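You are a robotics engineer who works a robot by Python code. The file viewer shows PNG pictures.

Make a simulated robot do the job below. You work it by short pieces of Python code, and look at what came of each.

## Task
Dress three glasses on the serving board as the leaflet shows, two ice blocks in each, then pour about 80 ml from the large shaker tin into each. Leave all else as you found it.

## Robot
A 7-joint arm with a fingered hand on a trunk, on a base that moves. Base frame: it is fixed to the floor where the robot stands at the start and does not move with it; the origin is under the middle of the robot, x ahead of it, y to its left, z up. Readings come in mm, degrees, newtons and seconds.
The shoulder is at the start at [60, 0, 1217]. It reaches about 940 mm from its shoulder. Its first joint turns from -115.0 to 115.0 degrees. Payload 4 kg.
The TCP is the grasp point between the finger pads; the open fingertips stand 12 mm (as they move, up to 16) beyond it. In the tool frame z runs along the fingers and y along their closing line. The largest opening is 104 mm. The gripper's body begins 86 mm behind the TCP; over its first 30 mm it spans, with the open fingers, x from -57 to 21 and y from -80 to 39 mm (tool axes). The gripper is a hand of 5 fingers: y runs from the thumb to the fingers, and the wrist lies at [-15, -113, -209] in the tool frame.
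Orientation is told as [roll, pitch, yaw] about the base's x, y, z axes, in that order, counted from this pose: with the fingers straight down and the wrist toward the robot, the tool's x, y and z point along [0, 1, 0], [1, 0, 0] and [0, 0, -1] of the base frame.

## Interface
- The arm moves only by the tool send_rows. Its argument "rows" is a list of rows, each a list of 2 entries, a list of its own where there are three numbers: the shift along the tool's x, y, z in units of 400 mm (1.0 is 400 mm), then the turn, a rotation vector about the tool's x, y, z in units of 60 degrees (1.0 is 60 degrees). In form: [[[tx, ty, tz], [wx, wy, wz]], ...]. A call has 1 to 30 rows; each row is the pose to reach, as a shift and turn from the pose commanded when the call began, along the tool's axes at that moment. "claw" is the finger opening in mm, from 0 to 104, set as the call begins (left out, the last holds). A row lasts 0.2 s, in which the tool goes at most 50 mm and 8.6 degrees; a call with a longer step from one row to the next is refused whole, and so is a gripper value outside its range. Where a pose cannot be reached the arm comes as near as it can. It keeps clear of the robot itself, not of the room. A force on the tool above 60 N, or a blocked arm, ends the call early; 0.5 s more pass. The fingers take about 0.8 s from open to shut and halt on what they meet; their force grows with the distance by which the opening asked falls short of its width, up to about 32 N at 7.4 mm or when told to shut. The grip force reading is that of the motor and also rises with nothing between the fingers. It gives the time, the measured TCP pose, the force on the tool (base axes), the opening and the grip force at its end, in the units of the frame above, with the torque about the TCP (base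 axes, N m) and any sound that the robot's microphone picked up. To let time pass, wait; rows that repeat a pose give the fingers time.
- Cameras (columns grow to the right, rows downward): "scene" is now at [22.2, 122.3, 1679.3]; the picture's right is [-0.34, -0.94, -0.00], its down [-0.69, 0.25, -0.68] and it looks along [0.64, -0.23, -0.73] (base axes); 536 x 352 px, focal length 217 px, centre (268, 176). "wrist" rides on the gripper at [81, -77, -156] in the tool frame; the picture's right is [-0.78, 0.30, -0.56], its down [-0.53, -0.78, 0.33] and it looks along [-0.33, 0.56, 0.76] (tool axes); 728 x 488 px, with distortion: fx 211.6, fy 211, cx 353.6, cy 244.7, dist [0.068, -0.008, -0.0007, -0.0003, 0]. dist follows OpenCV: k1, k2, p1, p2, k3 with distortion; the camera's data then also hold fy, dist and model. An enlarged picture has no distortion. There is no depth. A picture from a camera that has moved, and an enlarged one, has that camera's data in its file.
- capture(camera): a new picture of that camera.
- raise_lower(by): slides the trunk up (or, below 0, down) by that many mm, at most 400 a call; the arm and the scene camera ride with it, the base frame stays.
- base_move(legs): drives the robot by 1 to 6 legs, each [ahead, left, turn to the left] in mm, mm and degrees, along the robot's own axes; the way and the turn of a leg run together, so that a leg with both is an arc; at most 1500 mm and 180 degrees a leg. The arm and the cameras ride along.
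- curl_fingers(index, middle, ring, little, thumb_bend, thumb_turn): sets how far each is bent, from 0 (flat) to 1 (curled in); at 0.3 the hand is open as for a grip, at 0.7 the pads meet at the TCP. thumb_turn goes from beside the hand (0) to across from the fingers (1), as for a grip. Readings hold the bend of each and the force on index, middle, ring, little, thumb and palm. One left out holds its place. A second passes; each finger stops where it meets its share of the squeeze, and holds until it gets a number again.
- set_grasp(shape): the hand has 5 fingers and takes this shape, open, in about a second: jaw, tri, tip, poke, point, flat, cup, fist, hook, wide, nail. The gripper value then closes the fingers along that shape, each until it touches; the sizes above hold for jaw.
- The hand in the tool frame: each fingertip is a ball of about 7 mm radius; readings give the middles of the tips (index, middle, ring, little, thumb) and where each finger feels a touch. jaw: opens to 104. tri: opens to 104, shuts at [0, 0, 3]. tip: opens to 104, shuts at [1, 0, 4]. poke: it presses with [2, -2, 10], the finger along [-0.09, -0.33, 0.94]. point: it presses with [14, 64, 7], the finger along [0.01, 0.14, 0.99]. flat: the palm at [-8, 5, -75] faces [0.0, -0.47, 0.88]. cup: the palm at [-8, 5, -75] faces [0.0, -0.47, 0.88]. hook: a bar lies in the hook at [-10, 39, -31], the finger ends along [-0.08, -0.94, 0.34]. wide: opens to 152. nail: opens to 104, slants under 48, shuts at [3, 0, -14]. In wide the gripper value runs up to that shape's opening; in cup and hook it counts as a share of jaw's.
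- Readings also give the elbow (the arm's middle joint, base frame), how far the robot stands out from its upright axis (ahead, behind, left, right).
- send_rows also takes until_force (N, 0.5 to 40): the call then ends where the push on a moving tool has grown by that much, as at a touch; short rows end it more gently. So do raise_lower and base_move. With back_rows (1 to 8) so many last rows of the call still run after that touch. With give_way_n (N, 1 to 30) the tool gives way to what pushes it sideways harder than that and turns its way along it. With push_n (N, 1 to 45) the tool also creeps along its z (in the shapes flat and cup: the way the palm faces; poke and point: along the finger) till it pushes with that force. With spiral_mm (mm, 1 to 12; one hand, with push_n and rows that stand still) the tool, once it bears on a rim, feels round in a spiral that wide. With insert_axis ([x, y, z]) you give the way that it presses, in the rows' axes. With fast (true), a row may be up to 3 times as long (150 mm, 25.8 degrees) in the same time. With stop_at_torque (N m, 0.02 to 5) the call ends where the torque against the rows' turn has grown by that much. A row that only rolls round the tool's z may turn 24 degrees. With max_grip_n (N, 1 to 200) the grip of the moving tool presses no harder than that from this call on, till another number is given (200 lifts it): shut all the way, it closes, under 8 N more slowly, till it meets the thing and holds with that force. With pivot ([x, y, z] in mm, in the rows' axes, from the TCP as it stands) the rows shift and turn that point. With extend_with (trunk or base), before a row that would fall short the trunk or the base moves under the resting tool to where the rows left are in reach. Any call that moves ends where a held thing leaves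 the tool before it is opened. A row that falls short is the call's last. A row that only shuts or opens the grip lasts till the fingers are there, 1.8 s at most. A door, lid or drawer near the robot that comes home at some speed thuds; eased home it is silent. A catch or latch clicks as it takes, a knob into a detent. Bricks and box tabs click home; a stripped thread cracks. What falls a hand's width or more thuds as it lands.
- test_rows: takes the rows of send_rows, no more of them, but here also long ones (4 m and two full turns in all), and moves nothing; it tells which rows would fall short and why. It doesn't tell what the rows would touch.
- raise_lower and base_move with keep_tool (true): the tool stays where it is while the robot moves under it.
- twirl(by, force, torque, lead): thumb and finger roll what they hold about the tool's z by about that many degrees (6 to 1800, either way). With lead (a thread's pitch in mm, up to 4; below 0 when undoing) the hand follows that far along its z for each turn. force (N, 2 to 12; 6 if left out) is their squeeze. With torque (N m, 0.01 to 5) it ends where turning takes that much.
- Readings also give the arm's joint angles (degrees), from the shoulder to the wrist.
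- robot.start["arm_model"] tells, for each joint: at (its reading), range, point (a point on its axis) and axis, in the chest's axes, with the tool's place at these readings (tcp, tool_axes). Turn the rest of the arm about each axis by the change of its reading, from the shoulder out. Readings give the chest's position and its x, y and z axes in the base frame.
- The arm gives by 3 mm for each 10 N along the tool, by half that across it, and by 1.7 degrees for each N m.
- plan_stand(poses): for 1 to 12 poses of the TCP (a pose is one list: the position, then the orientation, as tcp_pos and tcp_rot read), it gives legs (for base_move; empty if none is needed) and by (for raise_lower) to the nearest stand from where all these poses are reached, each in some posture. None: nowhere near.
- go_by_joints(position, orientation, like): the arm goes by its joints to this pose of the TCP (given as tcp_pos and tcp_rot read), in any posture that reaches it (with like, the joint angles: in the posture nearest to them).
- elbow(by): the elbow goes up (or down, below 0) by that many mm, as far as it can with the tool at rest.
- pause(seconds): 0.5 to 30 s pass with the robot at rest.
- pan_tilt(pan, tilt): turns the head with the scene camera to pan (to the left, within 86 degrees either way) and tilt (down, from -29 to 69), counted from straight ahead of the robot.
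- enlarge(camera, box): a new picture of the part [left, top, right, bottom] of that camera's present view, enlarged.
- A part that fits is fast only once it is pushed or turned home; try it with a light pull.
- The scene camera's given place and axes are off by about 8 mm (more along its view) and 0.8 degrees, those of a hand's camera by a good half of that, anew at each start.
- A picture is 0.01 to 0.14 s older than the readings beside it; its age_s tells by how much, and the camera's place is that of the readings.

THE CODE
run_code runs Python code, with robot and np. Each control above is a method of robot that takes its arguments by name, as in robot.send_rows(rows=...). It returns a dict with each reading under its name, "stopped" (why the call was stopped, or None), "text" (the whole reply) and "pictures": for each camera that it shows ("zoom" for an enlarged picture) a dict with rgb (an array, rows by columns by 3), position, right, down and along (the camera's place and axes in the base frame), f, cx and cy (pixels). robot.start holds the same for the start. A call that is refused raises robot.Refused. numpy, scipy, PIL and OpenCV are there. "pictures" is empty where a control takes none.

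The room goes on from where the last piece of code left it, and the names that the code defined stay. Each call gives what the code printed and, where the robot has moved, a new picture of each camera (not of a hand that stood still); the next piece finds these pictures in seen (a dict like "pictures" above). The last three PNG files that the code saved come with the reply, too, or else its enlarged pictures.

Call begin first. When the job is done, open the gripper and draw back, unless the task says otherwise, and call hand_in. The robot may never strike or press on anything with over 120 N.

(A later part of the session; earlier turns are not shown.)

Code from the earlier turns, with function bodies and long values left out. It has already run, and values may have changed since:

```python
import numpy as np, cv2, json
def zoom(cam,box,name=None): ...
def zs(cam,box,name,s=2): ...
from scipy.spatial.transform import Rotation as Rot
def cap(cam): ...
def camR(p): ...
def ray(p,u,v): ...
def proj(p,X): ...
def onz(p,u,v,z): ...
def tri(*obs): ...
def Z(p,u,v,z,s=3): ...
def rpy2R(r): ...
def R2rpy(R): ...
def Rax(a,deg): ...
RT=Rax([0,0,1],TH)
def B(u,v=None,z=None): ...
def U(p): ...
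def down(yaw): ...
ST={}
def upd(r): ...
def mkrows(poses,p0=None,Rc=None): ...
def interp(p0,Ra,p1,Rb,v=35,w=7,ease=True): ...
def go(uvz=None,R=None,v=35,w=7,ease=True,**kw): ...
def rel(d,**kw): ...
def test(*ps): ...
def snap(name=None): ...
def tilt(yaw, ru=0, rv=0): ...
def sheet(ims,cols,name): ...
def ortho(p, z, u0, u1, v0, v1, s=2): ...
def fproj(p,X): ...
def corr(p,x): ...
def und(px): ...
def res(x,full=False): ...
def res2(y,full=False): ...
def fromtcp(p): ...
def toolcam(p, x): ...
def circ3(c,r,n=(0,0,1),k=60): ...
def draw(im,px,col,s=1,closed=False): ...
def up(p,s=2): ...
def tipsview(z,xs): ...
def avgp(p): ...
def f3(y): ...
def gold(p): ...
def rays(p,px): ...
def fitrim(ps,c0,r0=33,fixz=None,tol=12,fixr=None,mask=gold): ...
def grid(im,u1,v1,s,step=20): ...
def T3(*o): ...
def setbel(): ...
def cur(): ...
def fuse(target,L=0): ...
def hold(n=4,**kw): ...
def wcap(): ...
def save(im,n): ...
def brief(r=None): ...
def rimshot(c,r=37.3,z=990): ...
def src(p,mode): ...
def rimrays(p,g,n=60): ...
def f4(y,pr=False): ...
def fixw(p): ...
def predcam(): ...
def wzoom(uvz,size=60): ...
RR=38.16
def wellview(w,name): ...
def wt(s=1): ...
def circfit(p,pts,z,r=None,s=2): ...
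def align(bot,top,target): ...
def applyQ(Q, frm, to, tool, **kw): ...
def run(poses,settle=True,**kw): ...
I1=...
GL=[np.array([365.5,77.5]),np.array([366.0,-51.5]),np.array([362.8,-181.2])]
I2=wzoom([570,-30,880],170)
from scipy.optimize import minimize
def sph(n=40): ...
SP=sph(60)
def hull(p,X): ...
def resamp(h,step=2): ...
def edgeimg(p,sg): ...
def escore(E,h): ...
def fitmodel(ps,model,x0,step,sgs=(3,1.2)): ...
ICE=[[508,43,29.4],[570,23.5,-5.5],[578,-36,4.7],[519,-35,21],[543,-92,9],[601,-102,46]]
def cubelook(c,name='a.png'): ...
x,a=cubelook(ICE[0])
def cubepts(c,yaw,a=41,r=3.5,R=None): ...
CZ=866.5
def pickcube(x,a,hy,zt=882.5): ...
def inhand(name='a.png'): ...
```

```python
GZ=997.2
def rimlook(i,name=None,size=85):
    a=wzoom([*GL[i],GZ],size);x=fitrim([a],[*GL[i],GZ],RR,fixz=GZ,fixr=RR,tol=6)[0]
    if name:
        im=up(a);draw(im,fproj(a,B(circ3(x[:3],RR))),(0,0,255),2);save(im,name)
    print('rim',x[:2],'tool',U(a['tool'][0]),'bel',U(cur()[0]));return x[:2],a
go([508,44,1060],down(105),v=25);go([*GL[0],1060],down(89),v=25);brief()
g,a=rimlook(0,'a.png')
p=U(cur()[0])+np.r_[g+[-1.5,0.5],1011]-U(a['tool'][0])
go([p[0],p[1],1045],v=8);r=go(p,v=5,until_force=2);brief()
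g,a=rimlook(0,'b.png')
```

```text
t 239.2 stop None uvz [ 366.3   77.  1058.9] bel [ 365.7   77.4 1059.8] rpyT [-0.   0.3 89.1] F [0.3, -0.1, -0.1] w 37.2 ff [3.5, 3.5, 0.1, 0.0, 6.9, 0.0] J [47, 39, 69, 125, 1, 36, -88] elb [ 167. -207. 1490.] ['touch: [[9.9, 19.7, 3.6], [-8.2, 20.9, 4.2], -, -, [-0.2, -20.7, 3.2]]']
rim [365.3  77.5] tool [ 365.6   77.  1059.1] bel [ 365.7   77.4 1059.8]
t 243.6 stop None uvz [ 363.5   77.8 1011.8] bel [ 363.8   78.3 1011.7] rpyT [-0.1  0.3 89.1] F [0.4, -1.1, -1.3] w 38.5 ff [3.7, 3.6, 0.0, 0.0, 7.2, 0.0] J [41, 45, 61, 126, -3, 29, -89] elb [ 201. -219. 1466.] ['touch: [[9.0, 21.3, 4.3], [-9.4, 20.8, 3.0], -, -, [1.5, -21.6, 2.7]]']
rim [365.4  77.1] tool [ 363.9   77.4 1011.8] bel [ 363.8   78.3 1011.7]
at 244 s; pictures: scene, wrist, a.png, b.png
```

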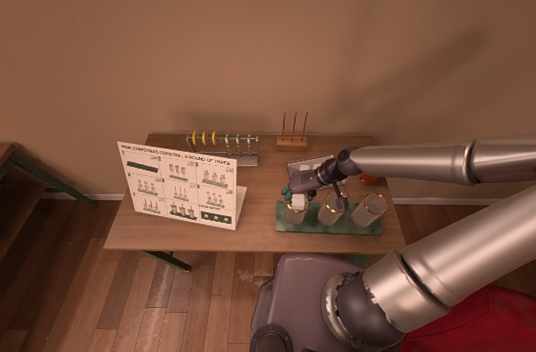

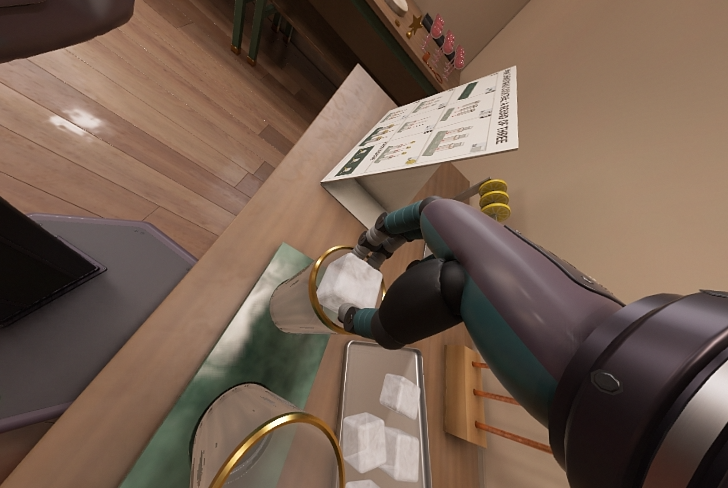

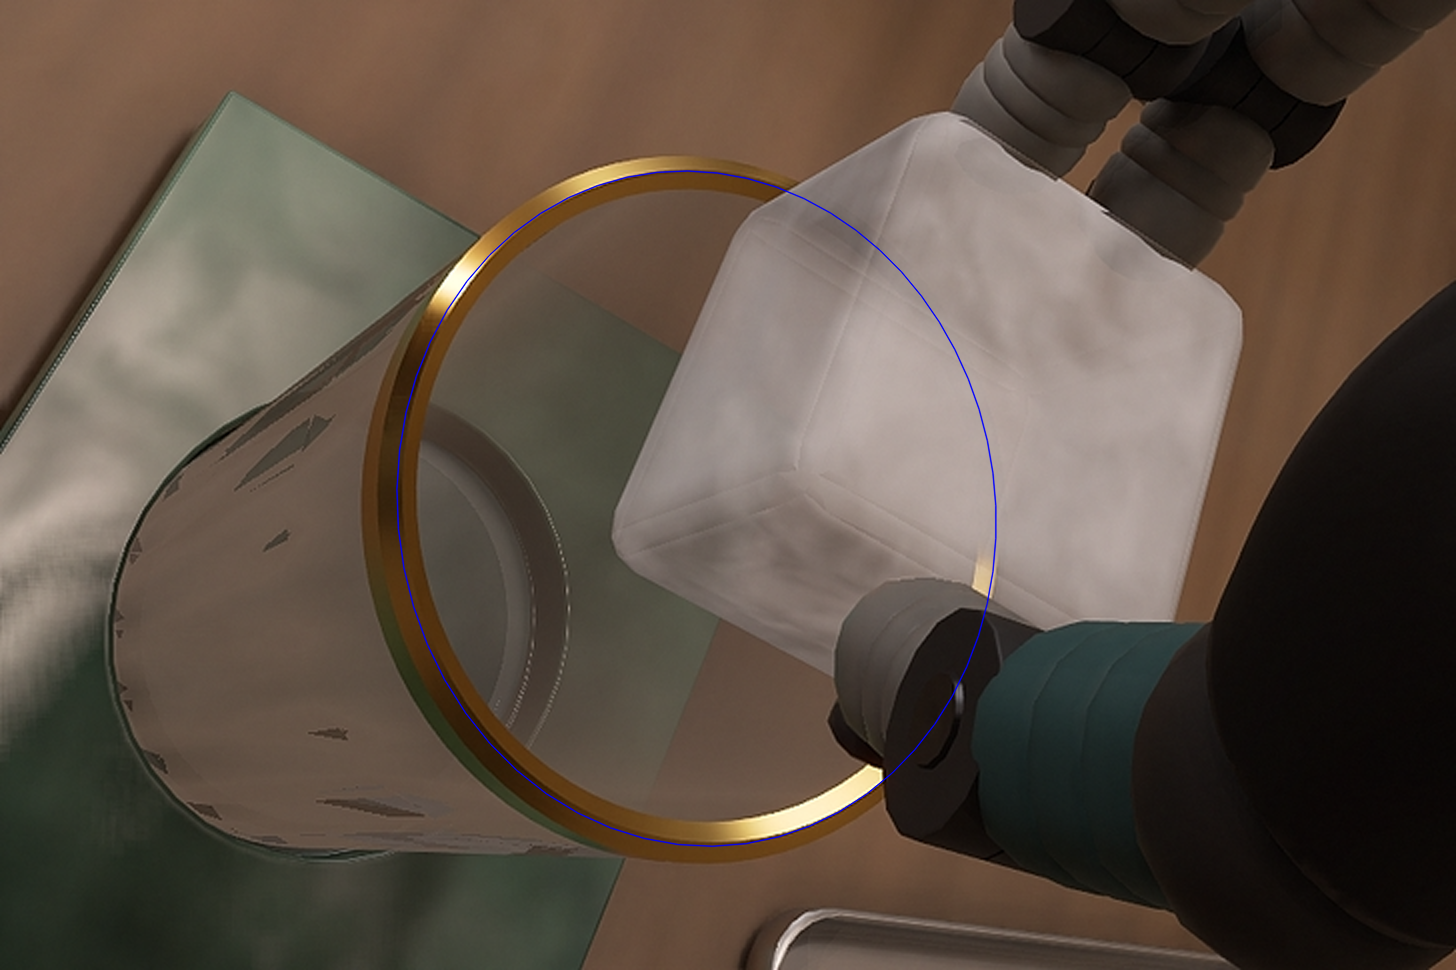

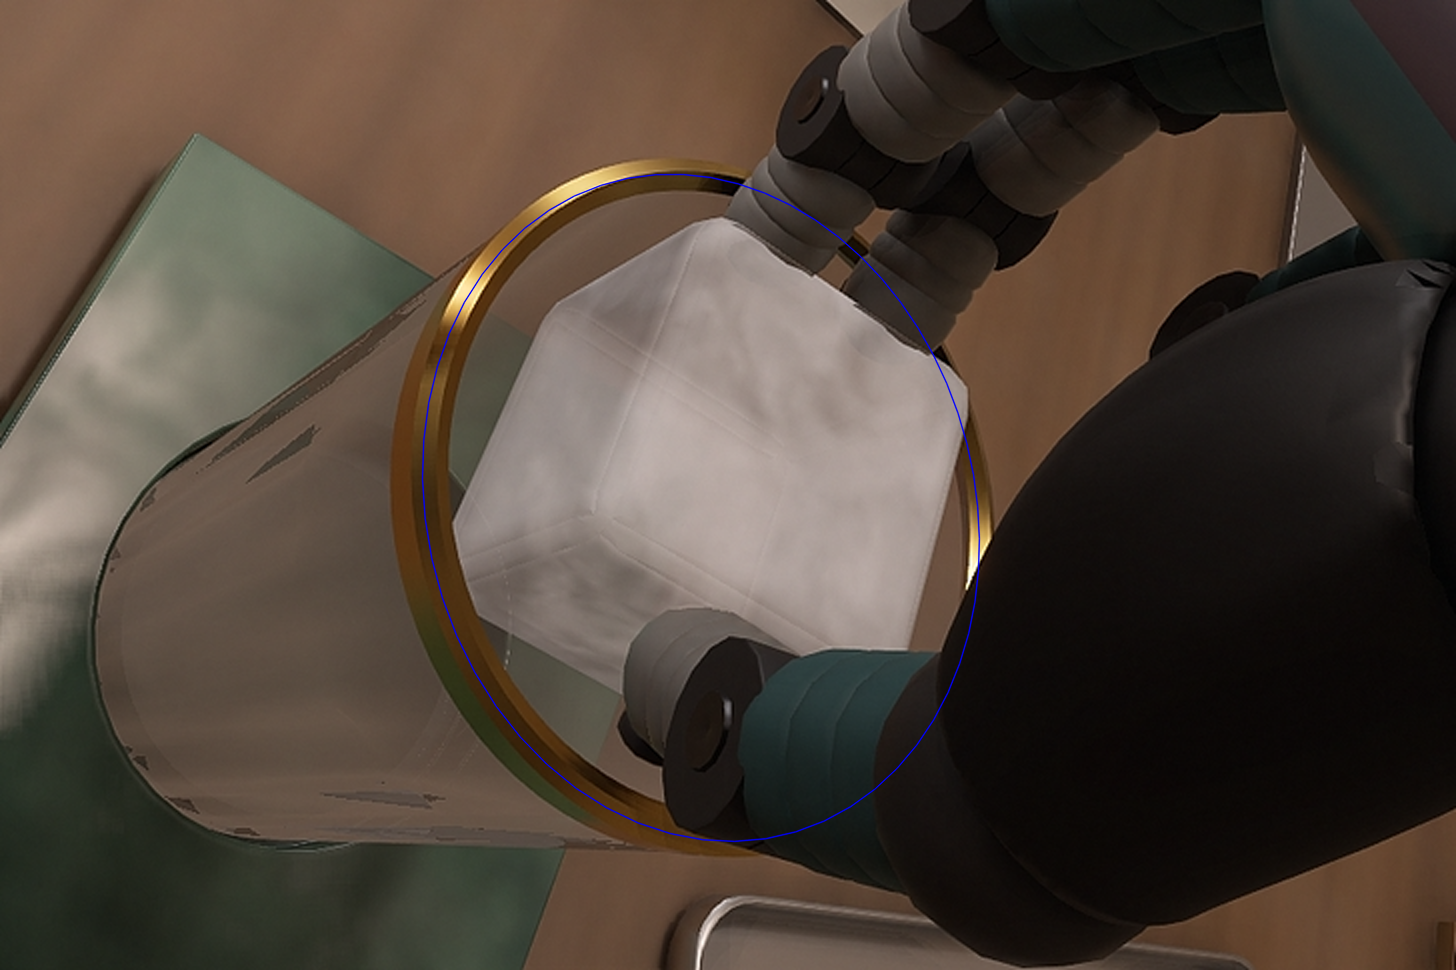

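```python
def snd(): return [l for l in ST['text'].split('\n') if 'sound' in l or 'heard' in l or 'thud' in l]
hold(4,max_grip_n=2.5);brief()
hold(4,claw=50);brief();print(ST['text'][-300:])
rel([0,0,25],v=10);go([*(GL[0]+[85,45]),1050]);brief()
a=wzoom([*GL[0],900],80);save(up(a),'a.png')
```

```text
STOPPED stopped in row 4: the held thing left the tool; the commanded pose is now the measured one
t 244.9 stop stopped in row 4: the held thing left the tool; the commanded pose is now the measured one uvz [ 363.7   77.7 1012. ] bel [ 363.7   77.7 1012. ] rpyT [-0.1  0.3 89.1] F [0.4, 0.5, 0.0] w 28.8 ff [0.1, 0.1, 0.1, 0.0, 0.0, 0.0] J [41, 45, 61, 126, -3, 29, -89] elb [ 201. -219. 1466.] ['heard: thud']
t 246.5 stop None uvz [ 363.6   77.6 1012.1] bel [ 363.7   77.7 1012. ] rpyT [ 0.   0.3 89.3] F [0.5, -0.5, 0.9] w 50.1 ff [0.5, 0.0, 0.0, 0.1, 0.1, 0.1] J [41, 45, 61, 126, -3, 29, -89] elb [ 201. -219. 1466.] ['touch: [[12.7, 34.4, 11.8], -, -, -, -]']
the tool's z of: [360.0, -170.0]
trunk travel left (down, up): [-798.0, 192.0]
robot x, y, heading: [-0.4, 2.2, -0.0]
stands out: [425.0, 276.0, 276.0, 276.0]
chest position: [1.6, 0.7, 1218.1]
chest axes: [[1.0, 0.0, -0.0012], [0.0, 1.0, -0.0003], [0.0012, 0.0003, 1.0]]
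head pan, tilt: [15.0, 57.9]
t 249.7 stop None uvz [ 451.8  123.8 1049.8] bel [ 451.   123.  1049.9] rpyT [-0.2  0.2 89.1] F [-0.7, 0.5, 0.2] w 50.0 ff [0.0, 0.0, 0.0, 0.0, 0.0, 0.0] J [27, 46, 59, 109, -3, 38, -81] elb [ 248. -180. 1464.] []
at 250 s; pictures: scene, wrist, a.png
```

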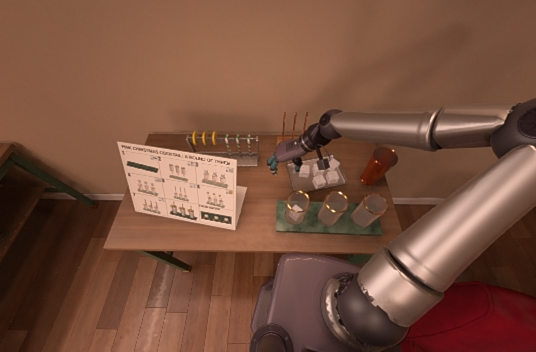

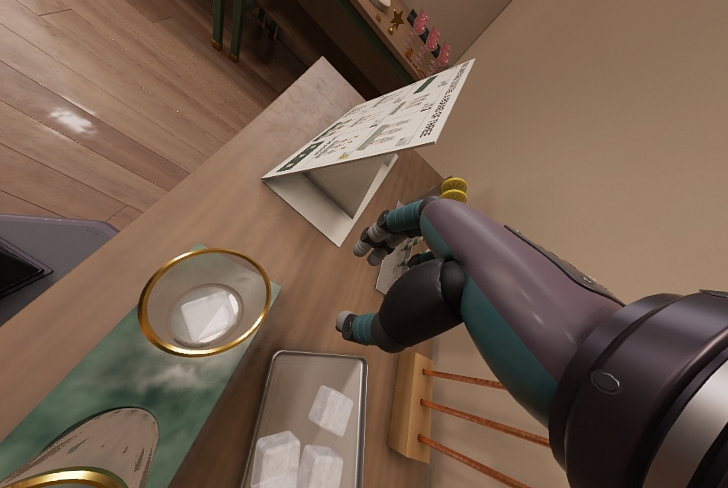

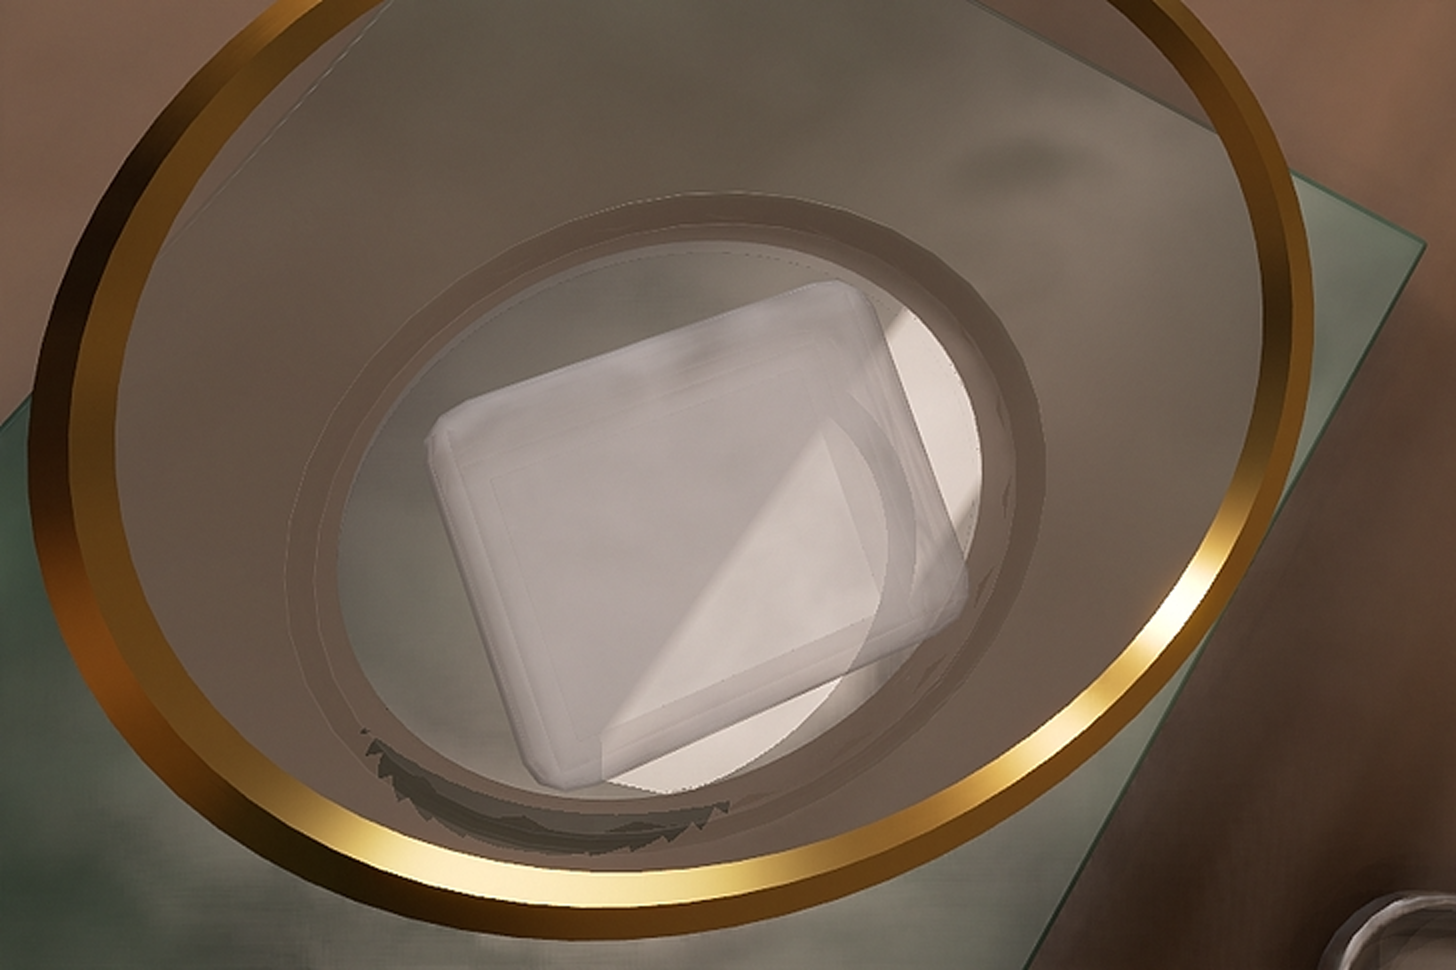

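```python
def topview(a,i,z,name='a.png',s=8):
    c=GL[i];im=ortho(a,z,c[0]-50,c[0]+50,c[1]-50,c[1]+50,s)[0];im=np.clip(im.astype(float)*1.5,0,255).astype(np.uint8)
    cv2.circle(im,(50*s,50*s),33*s,(0,0,255),1);cv2.drawMarker(im,(50*s,50*s),(0,0,255));im=grid(im,c[0]+50,c[1]+50,s,10)
    if name:save(im,name)
    return im
topview(a,0,908)
best=max([fitmodel([a],lambda x:cubepts(x[:3],x[3]),[*GL[0],888,y],[1.5,1.5,1,3]) for y in(-45,-30,30)],key=lambda t:t[1]);print(best)
print(fitrim([a],[*GL[0],GZ],RR,fixz=GZ))
```

```text
(array([368.8,  73.6, 886.3, -41.3]), np.float64(0.9160923167046198))
(array([365.1,  77.2, 997.2,  37.7]), 1, np.float64(1.1173079062105795))
at 250 s; pictures: a.png
```

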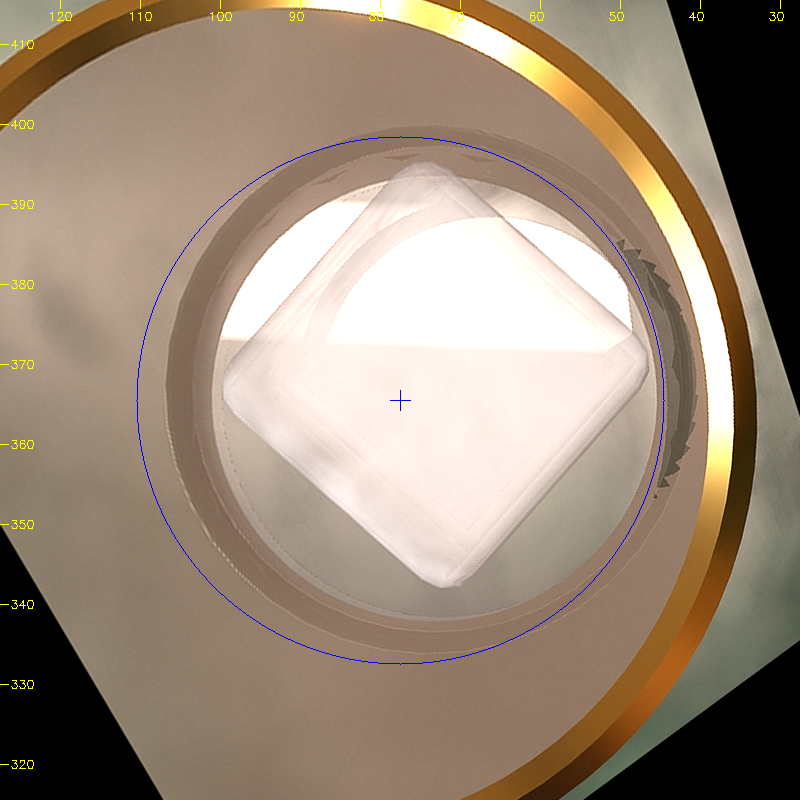

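```python
ICE=[None,[571,25.2,-5.5],[579,-36,4.7],[519,-34.3,21],[541.5,-92.5,10],[602.5,-103,46]]
def fetch(k,hy,zh=1050):
    c=ICE[k];go([c[0],c[1],zh],down(hy),claw=54);go([c[0],c[1],935],v=20);brief()
    x,a=cubelook(c,'a.png')
    if np.linalg.norm(x[:2]-c[:2])>4 or abs(x[2]-c[2])>5: print('odd fit');return False
    if not pickcube(x,a,hy+x[2]-c[2],880): return False
    return inhand('b.png')
def overglass(i,xh,yaw=89,off=(-1.5,0),zr=1012.5):
    p=U(cur()[0]);go([p[0],p[1],1060],v=25);go([*GL[i],1060],down(yaw),v=25)
    g,a=rimlook(i);t,R=a['tool']
    c=U(t+R@np.array([xh[0],xh[1],0]))
    p=U(cur()[0])+np.r_[g+np.array(off),zr]-c
    go([p[0],p[1],1045],v=8);r=go(p,v=5,until_force=2);brief();g,a=rimlook(i,'c.png');return not r['stopped']
xh=fetch(1,-5.5)
if xh is not False: overglass(1,xh)
```

```text
t 257.7 stop None uvz [571.3  25.4 935.2] bel [571.1  25.3 935.1] rpyT [-0.2  0.1 -5.5] F [-1.4, 0.0, 0.0] w 52.6 ff [0.0, 0.0, 0.0, 0.0, 0.1, 0.1] J [-22, 46, -4, 110, 22, -12, -11] elb [ 304.   20. 1463.] []
cube [570.4  25.9  -6.1] 0.87 tool [571.1  25.6 935. ] bel [571.1  25.3 935.1]
t 261.4 stop None uvz [570.5  24.7 880.7] bel [570.5  25.4 880.2] rpyT [-0.2  0.1 -6.1] F [0.0, 0.0, 0.4] w 52.6 ff [0.1, 0.1, 0.1, 0.0, 0.1, 0.0] J [-19, 54, 0, 107, 23, -19, -13] elb [ 340.   12. 1422.] []
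t 263.5 stop None uvz [570.4  24.6 880.6] bel [570.5  25.4 880.2] rpyT [-0.2  0.1 -6. ] F [0.3, 0.1, 0.4] w 36.3 ff [3.7, 3.9, 0.0, 0.0, 7.4, 0.0] J [-19, 54, 0, 107, 22, -19, -13] elb [ 340.   12. 1422.] ['touch: [[7.7, 20.0, 4.3], [-8.4, 20.0, 4.5], -, -, [0.5, -21.7, 2.8]]']
t 266.3 stop None uvz [571.5  26.7 928.1] bel [570.7  25.8 928.1] rpyT [-0.2  0.1 -6. ] F [0.0, 0.5, -1.2] w 36.1 ff [3.8, 3.6, 0.0, 0.0, 7.3, 0.1] J [-22, 47, -2, 109, 25, -14, -14] elb [ 311.   19. 1457.] ['touch: [[7.9, 20.2, 3.8], [-9.4, 20.4, 4.2], -, -, [-0.2, -21.7, 3.2]]']
in hand [-0.5 -0.1 17.2  2.2  0.5  1.1] 0.81
rim [367.1 -51.6] tool [ 366.2  -53.1 1060. ] bel [ 366.   -51.7 1059.9]
t 278.2 stop None uvz [ 365.   -51.3 1012.7] bel [ 364.9  -50.3 1012.5] rpyT [-0.1 -0.4 88.9] F [-0.5, 0.3, -0.4] w 35.7 ff [3.3, 3.7, 0.0, 0.0, 7.1, 0.1] J [60, 48, 59, 120, -7, 45, -104] elb [ 132. -265. 1453.] ['touch: [[9.0, 20.3, 3.3], [-8.8, 19.7, 3.7], -, -, [0.2, -21.4, 3.4]]']
rim [365.4 -52.2] tool [ 364.5  -51.4 1012. ] bel [ 364.9  -50.3 1012.5]
at 278 s; pictures: scene, wrist, a.png, b.png, c.png
```

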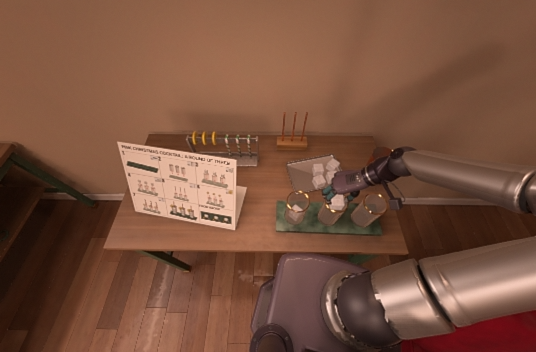

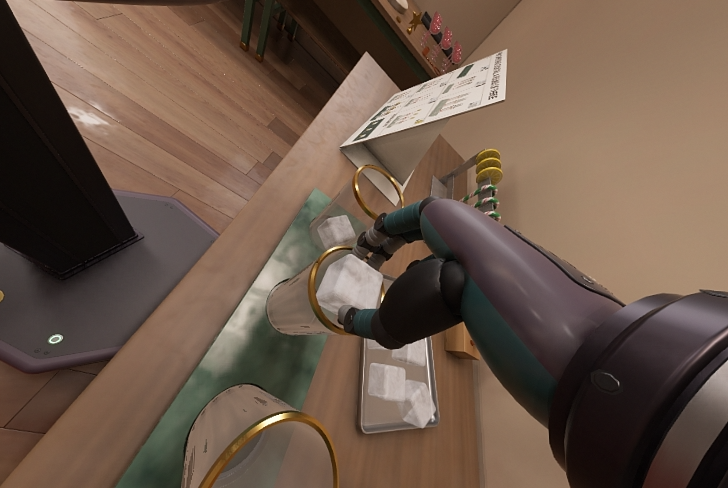

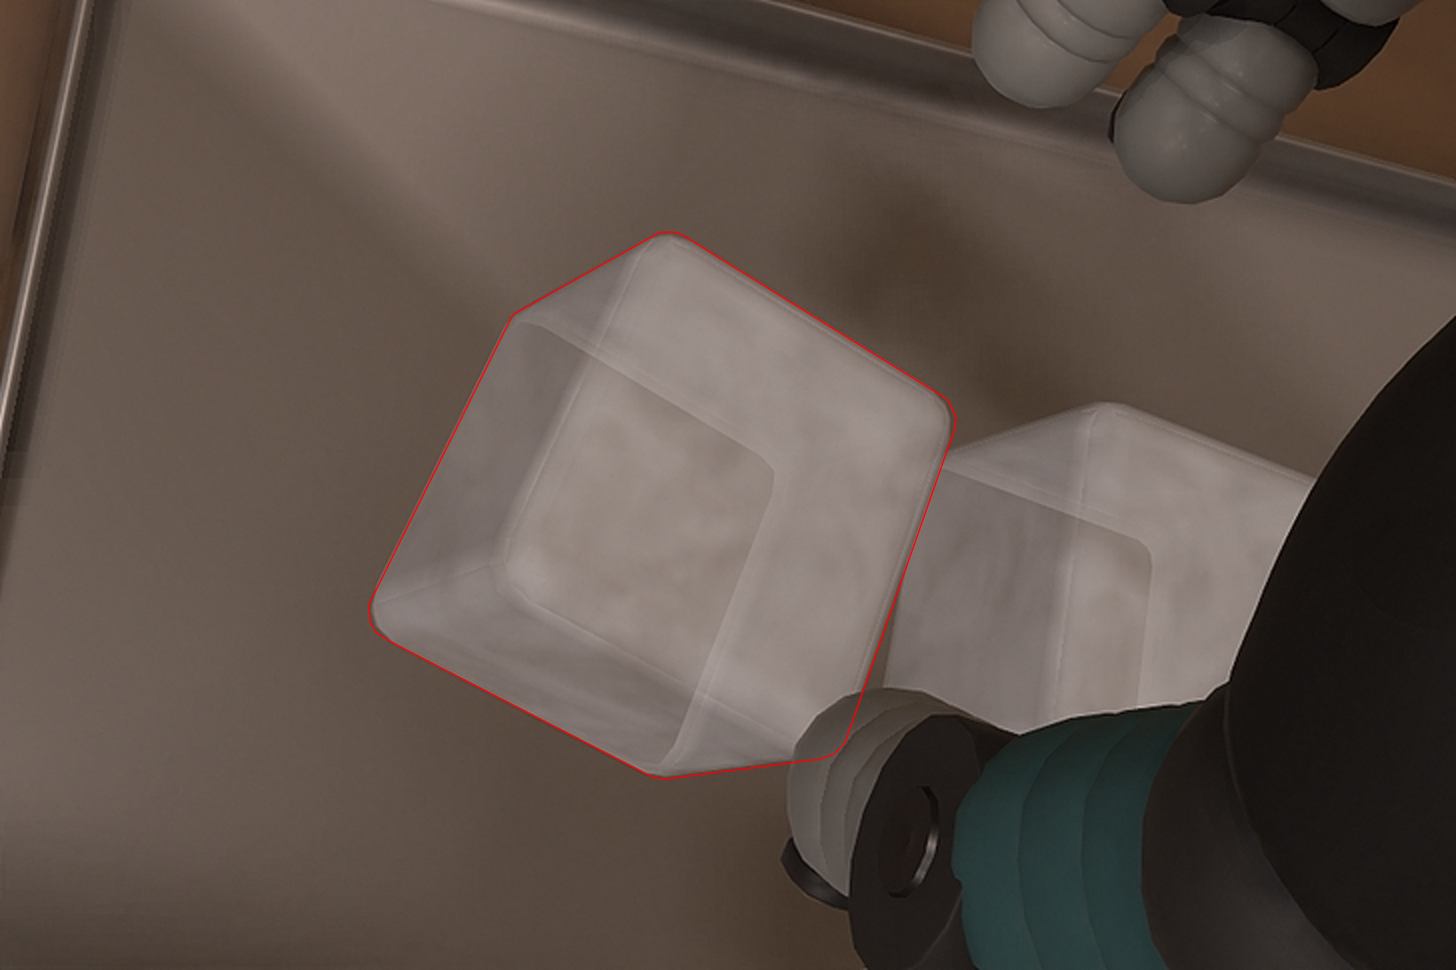

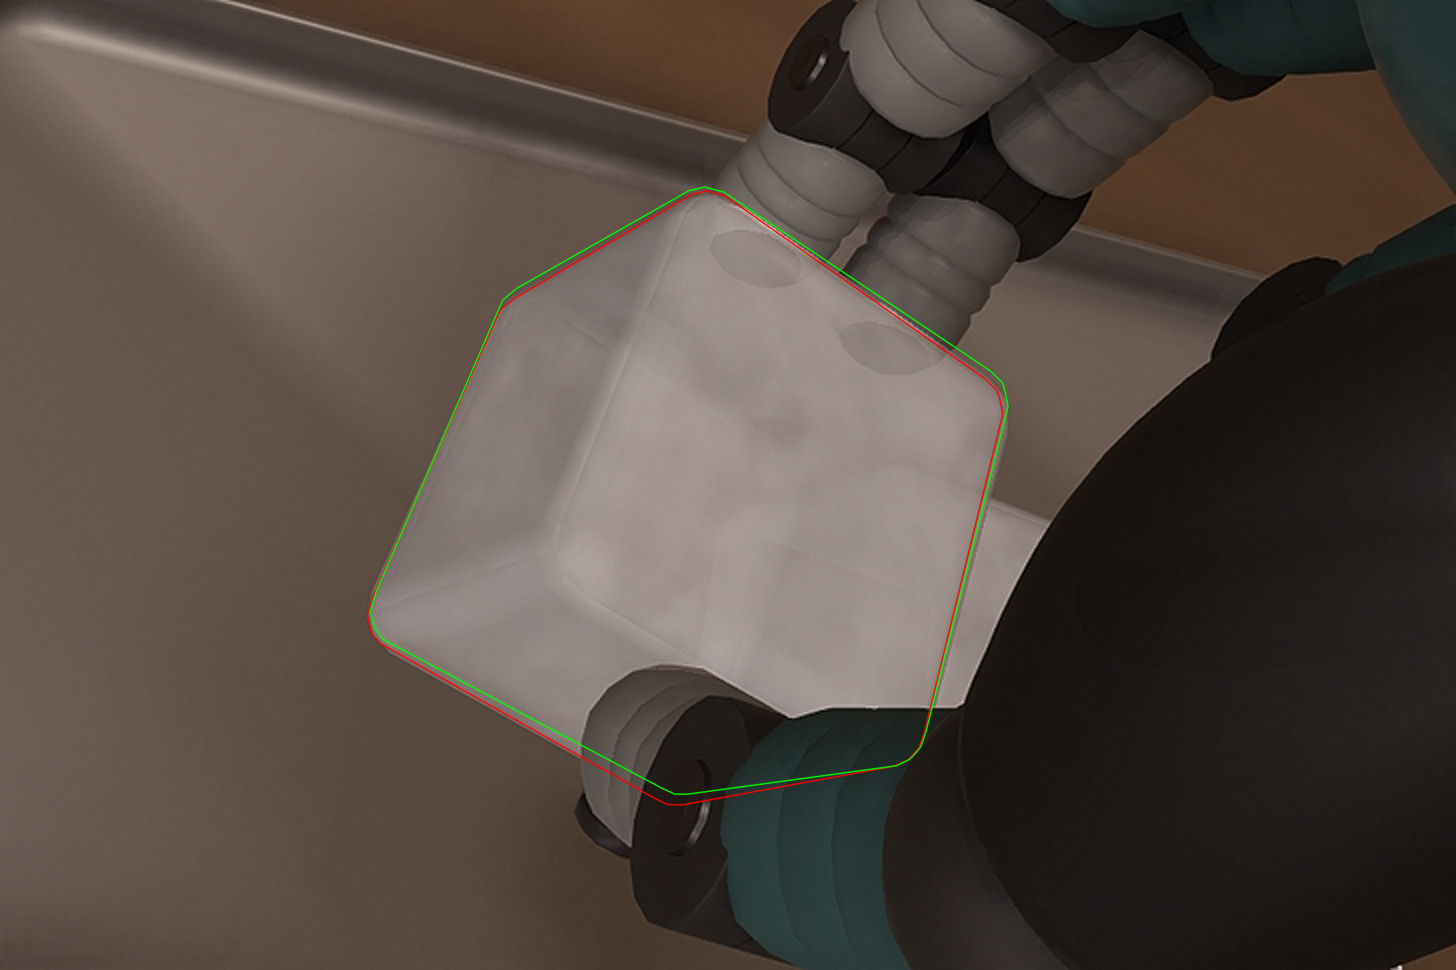

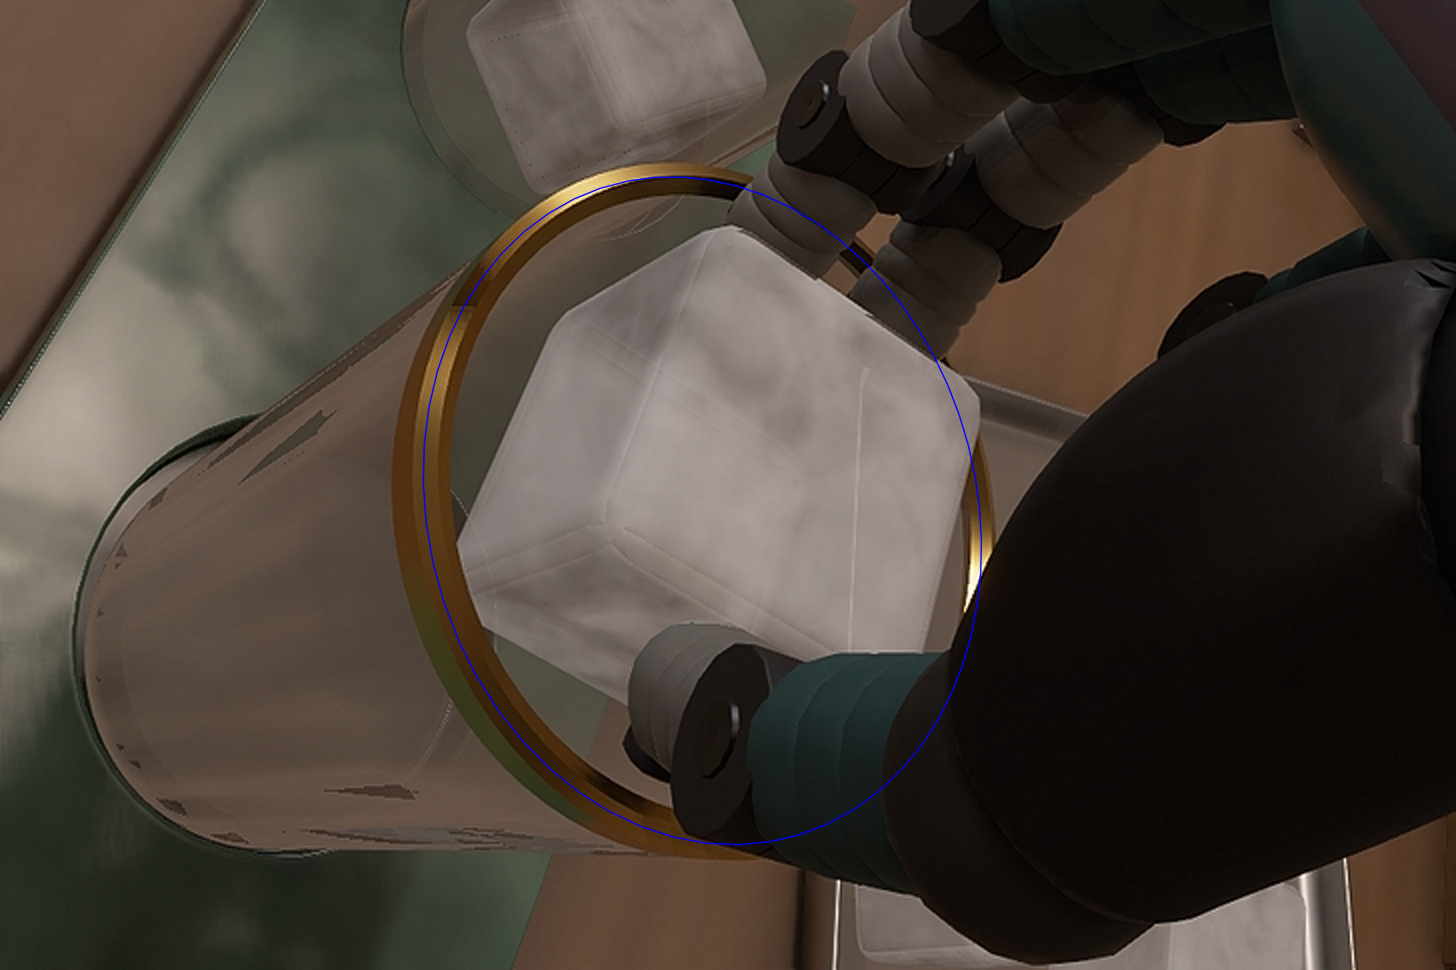

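```python
def dropcube(i,level,claw=52):
    hold(4,claw=claw);brief()
    rel([0,0,30],v=12);go([*(GL[i]+[85,45]),1050],down(89))
    a=wzoom([*GL[i],900+41*level],80);save(up(a),'a.png');topview(a,i,906+41*level,'b.png')
    g=fitrim([a],[*GL[i],GZ],RR,fixz=GZ)[0]
    best=max([fitmodel([a],lambda x:cubepts([x[0],x[1],886+41*level],x[2]),[*GL[i],y],[1.5,1.5,3]) for y in(-30,-15,0,15,30,45)],key=lambda t:t[1]);print('glass',g,'cube',best,'off',best[0][:2]-g[:2])
    return a
rel([-0.5,0,1.5]);a=dropcube(1,0)
```

```text
t 280.6 stop None uvz [ 364.5  -51.8 1013.3] bel [ 364.4  -50.5 1013.9] rpyT [-0.1 -0.4 88.9] F [-0.2, -0.1, 0.4] w 52.2 ff [0.0, 0.0, 0.0, 0.0, 0.0, 0.1] J [60, 48, 60, 120, -7, 45, -104] elb [ 134. -261. 1454.] ['heard: thud']
glass [365.8 -52.9 997.2  37.7] cube (array([365.6, -54.9,  -5.3]), np.float64(0.8965998924642594)) off [-0.2 -2. ]
at 284 s; pictures: scene, wrist, a.png, b.png
```

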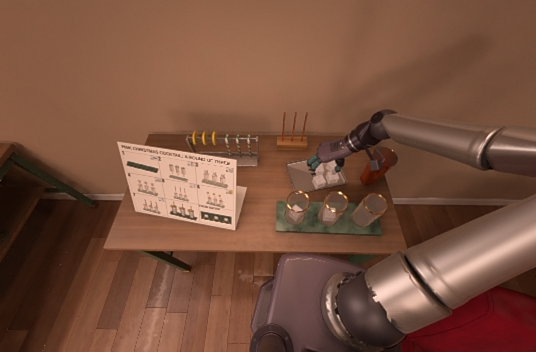

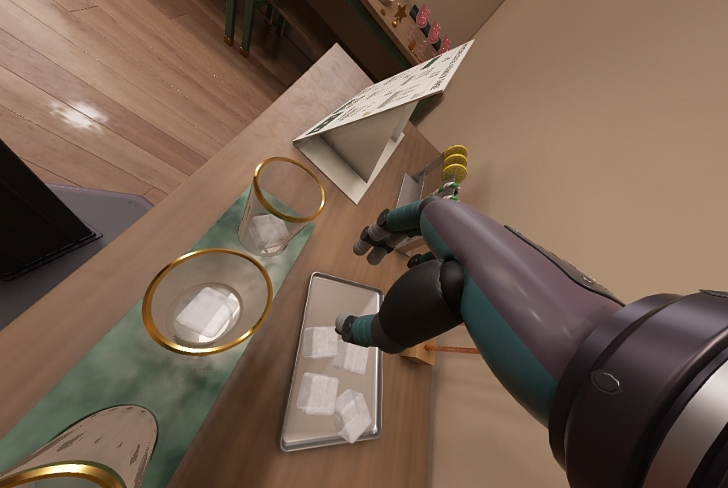

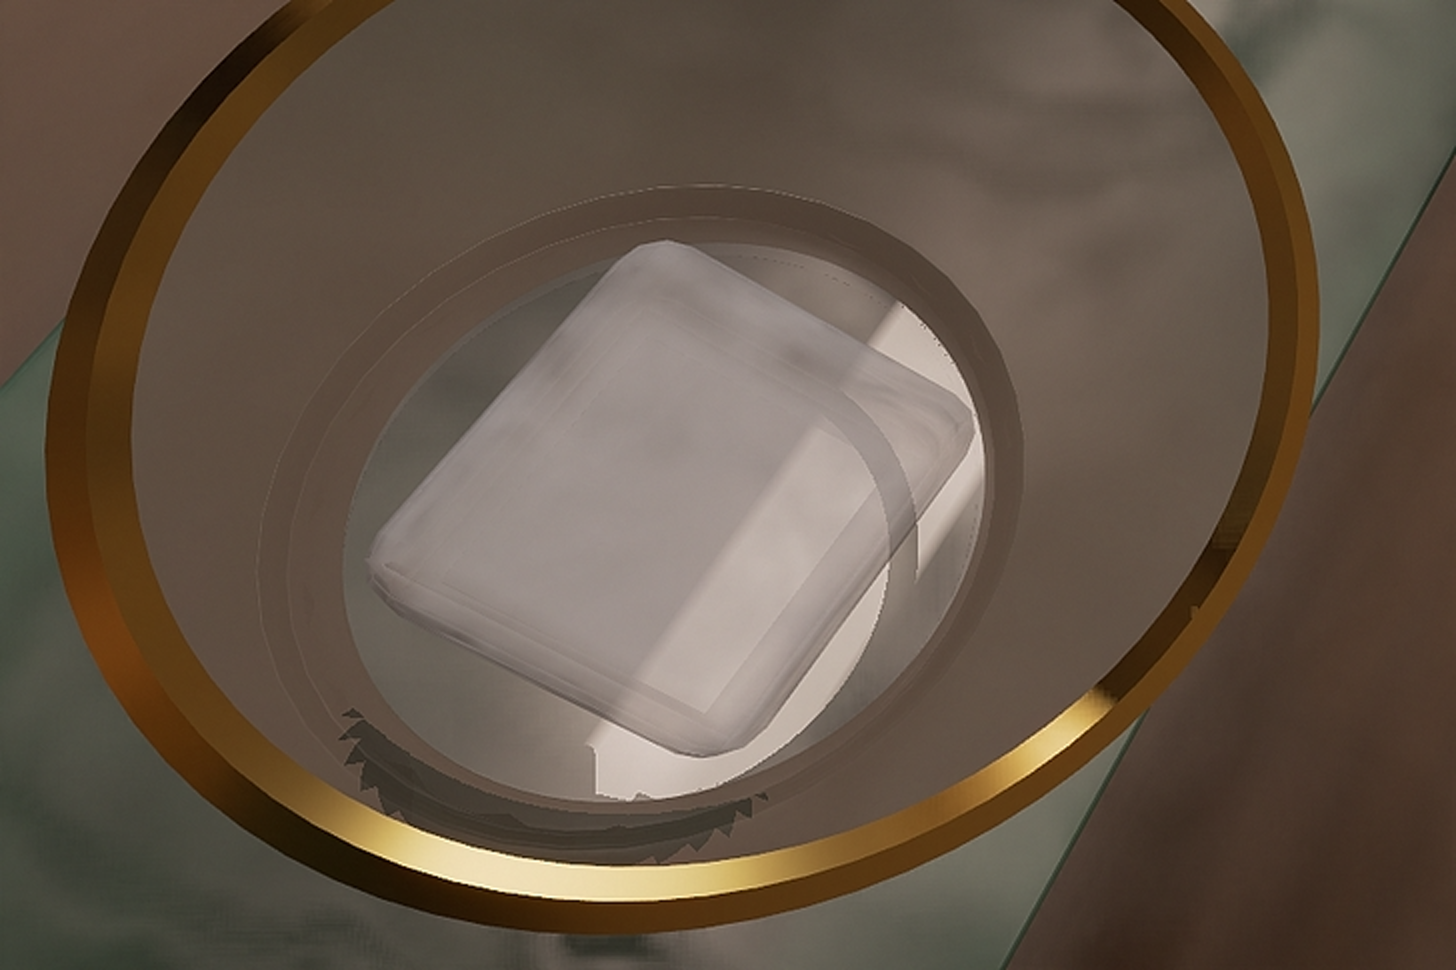

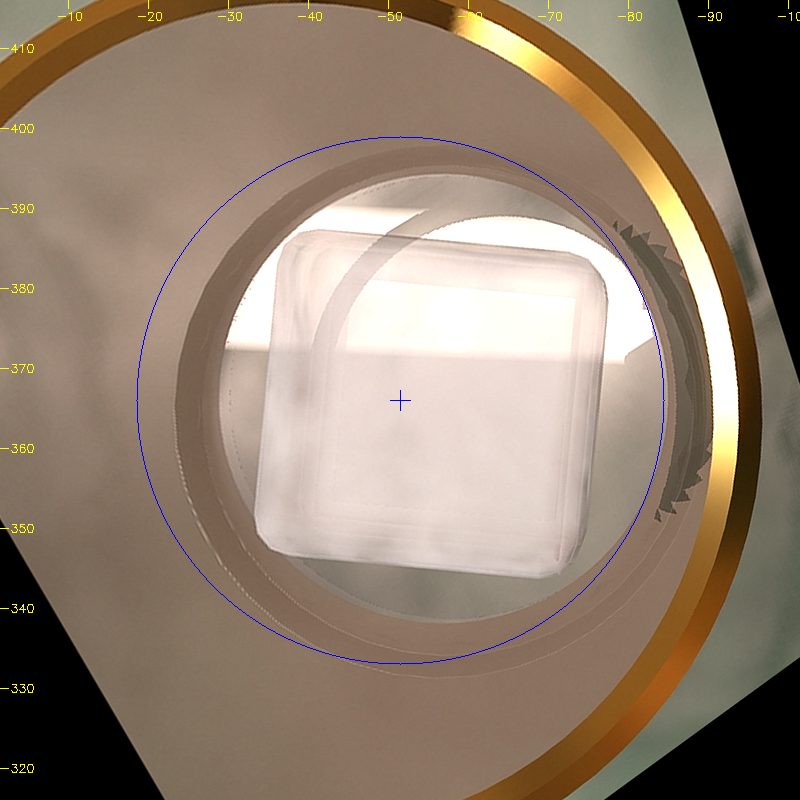

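```python
GL[1]=np.array([366.0,-52.3])
xh=fetch(2,94.7)
if xh is not False and overglass(2,xh,off=(-2.5,1.5),zr=1013.5): a=dropcube(2,0)
```

```text
t 288.9 stop None uvz [579.5 -34.  934.3] bel [579.1 -35.6 934.9] rpyT [-0.1 -0.1 94.7] F [0.6, 0.7, -0.1] w 53.0 ff [0.1, 0.1, 0.0, 0.1, 0.0, 0.0] J [26, 72, 49, 73, -13, 59, -101] elb [ 314. -229. 1324.] []
cube [579.  -36.8   5.2] 0.73 tool [579.3 -35.3 934.4] bel [579.1 -35.6 934.9]
t 292.1 stop None uvz [577.7 -36.5 879.4] bel [578.6 -37.  880.2] rpyT [ 0.2 -0.1 95.2] F [0.1, 0.3, -0.6] w 53.0 ff [0.0, 0.0, 0.0, 0.1, 0.0, 0.1] J [25, 79, 47, 70, -15, 57, -104] elb [ 324. -232. 1288.] []
t 294.3 stop None uvz [577.8 -36.7 879.3] bel [578.6 -37.  880.2] rpyT [ 0.2 -0.1 95.2] F [-0.6, -0.3, -0.1] w 39.1 ff [3.7, 3.3, 0.0, 0.1, 6.9, 0.0] J [25, 79, 47, 70, -15, 57, -104] elb [ 324. -232. 1288.] ['touch: [[9.2, 21.3, 4.0], [-8.6, 20.3, 3.3], -, -, [0.6, -21.3, 3.3]]']
t 297.1 stop None uvz [578.1 -37.2 926.5] bel [578.7 -36.9 927.8] rpyT [ 0.2 -0.1 95.2] F [0.3, -0.1, -0.4] w 38.8 ff [3.7, 3.2, 0.0, 0.1, 6.9, 0.1] J [26, 73, 48, 72, -13, 59, -102] elb [ 316. -230. 1317.] ['touch: [[9.2, 21.2, 4.8], [-8.8, 21.2, 3.4], -, -, [0.0, -20.7, 3.1]]']
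in hand [-0.7 -0.7 14.4 -0.4 -0.8 -0.5] 0.77
rim [ 362.5 -181.2] tool [ 363.8 -181.6 1058.7] bel [ 363.  -181.5 1059.7]
t 308.0 stop None uvz [ 359.  -178.4 1014.8] bel [ 358.6 -178.7 1014.5] rpyT [-0.2  0.3 89.1] F [-0.4, 0.6, -0.8] w 37.4 ff [3.4, 3.4, 0.0, 0.0, 6.8, 0.0] J [68, 50, 54, 107, -9, 60, -116] elb [  96. -283. 1445.] ['touch: [[9.2, 20.0, 4.2], [-8.8, 20.4, 2.9], -, -, [-0.1, -20.4, 3.3]]']
rim [ 362.3 -181.3] tool [ 358.7 -178.3 1014.6] bel [ 358.6 -178.7 1014.5]
t 309.6 stop None uvz [ 358.8 -177.8 1014.6] bel [ 358.6 -178.7 1014.5] rpyT [-0.2  0.3 89.1] F [0.4, 0.2, 0.2] w 51.5 ff [0.0, 0.0, 0.1, 0.1, 0.0, 0.0] J [68, 50, 54, 107, -9, 60, -116] elb [  95. -279. 1443.] ['heard: thud']
glass [ 361.9 -181.3  997.2   37.9] cube (array([ 358. , -183.5,    7.6]), np.float64(0.8711619191752255)) off [-4.  -2.3]
at 313 s; pictures: scene, wrist, c.png, a.png, b.png
```

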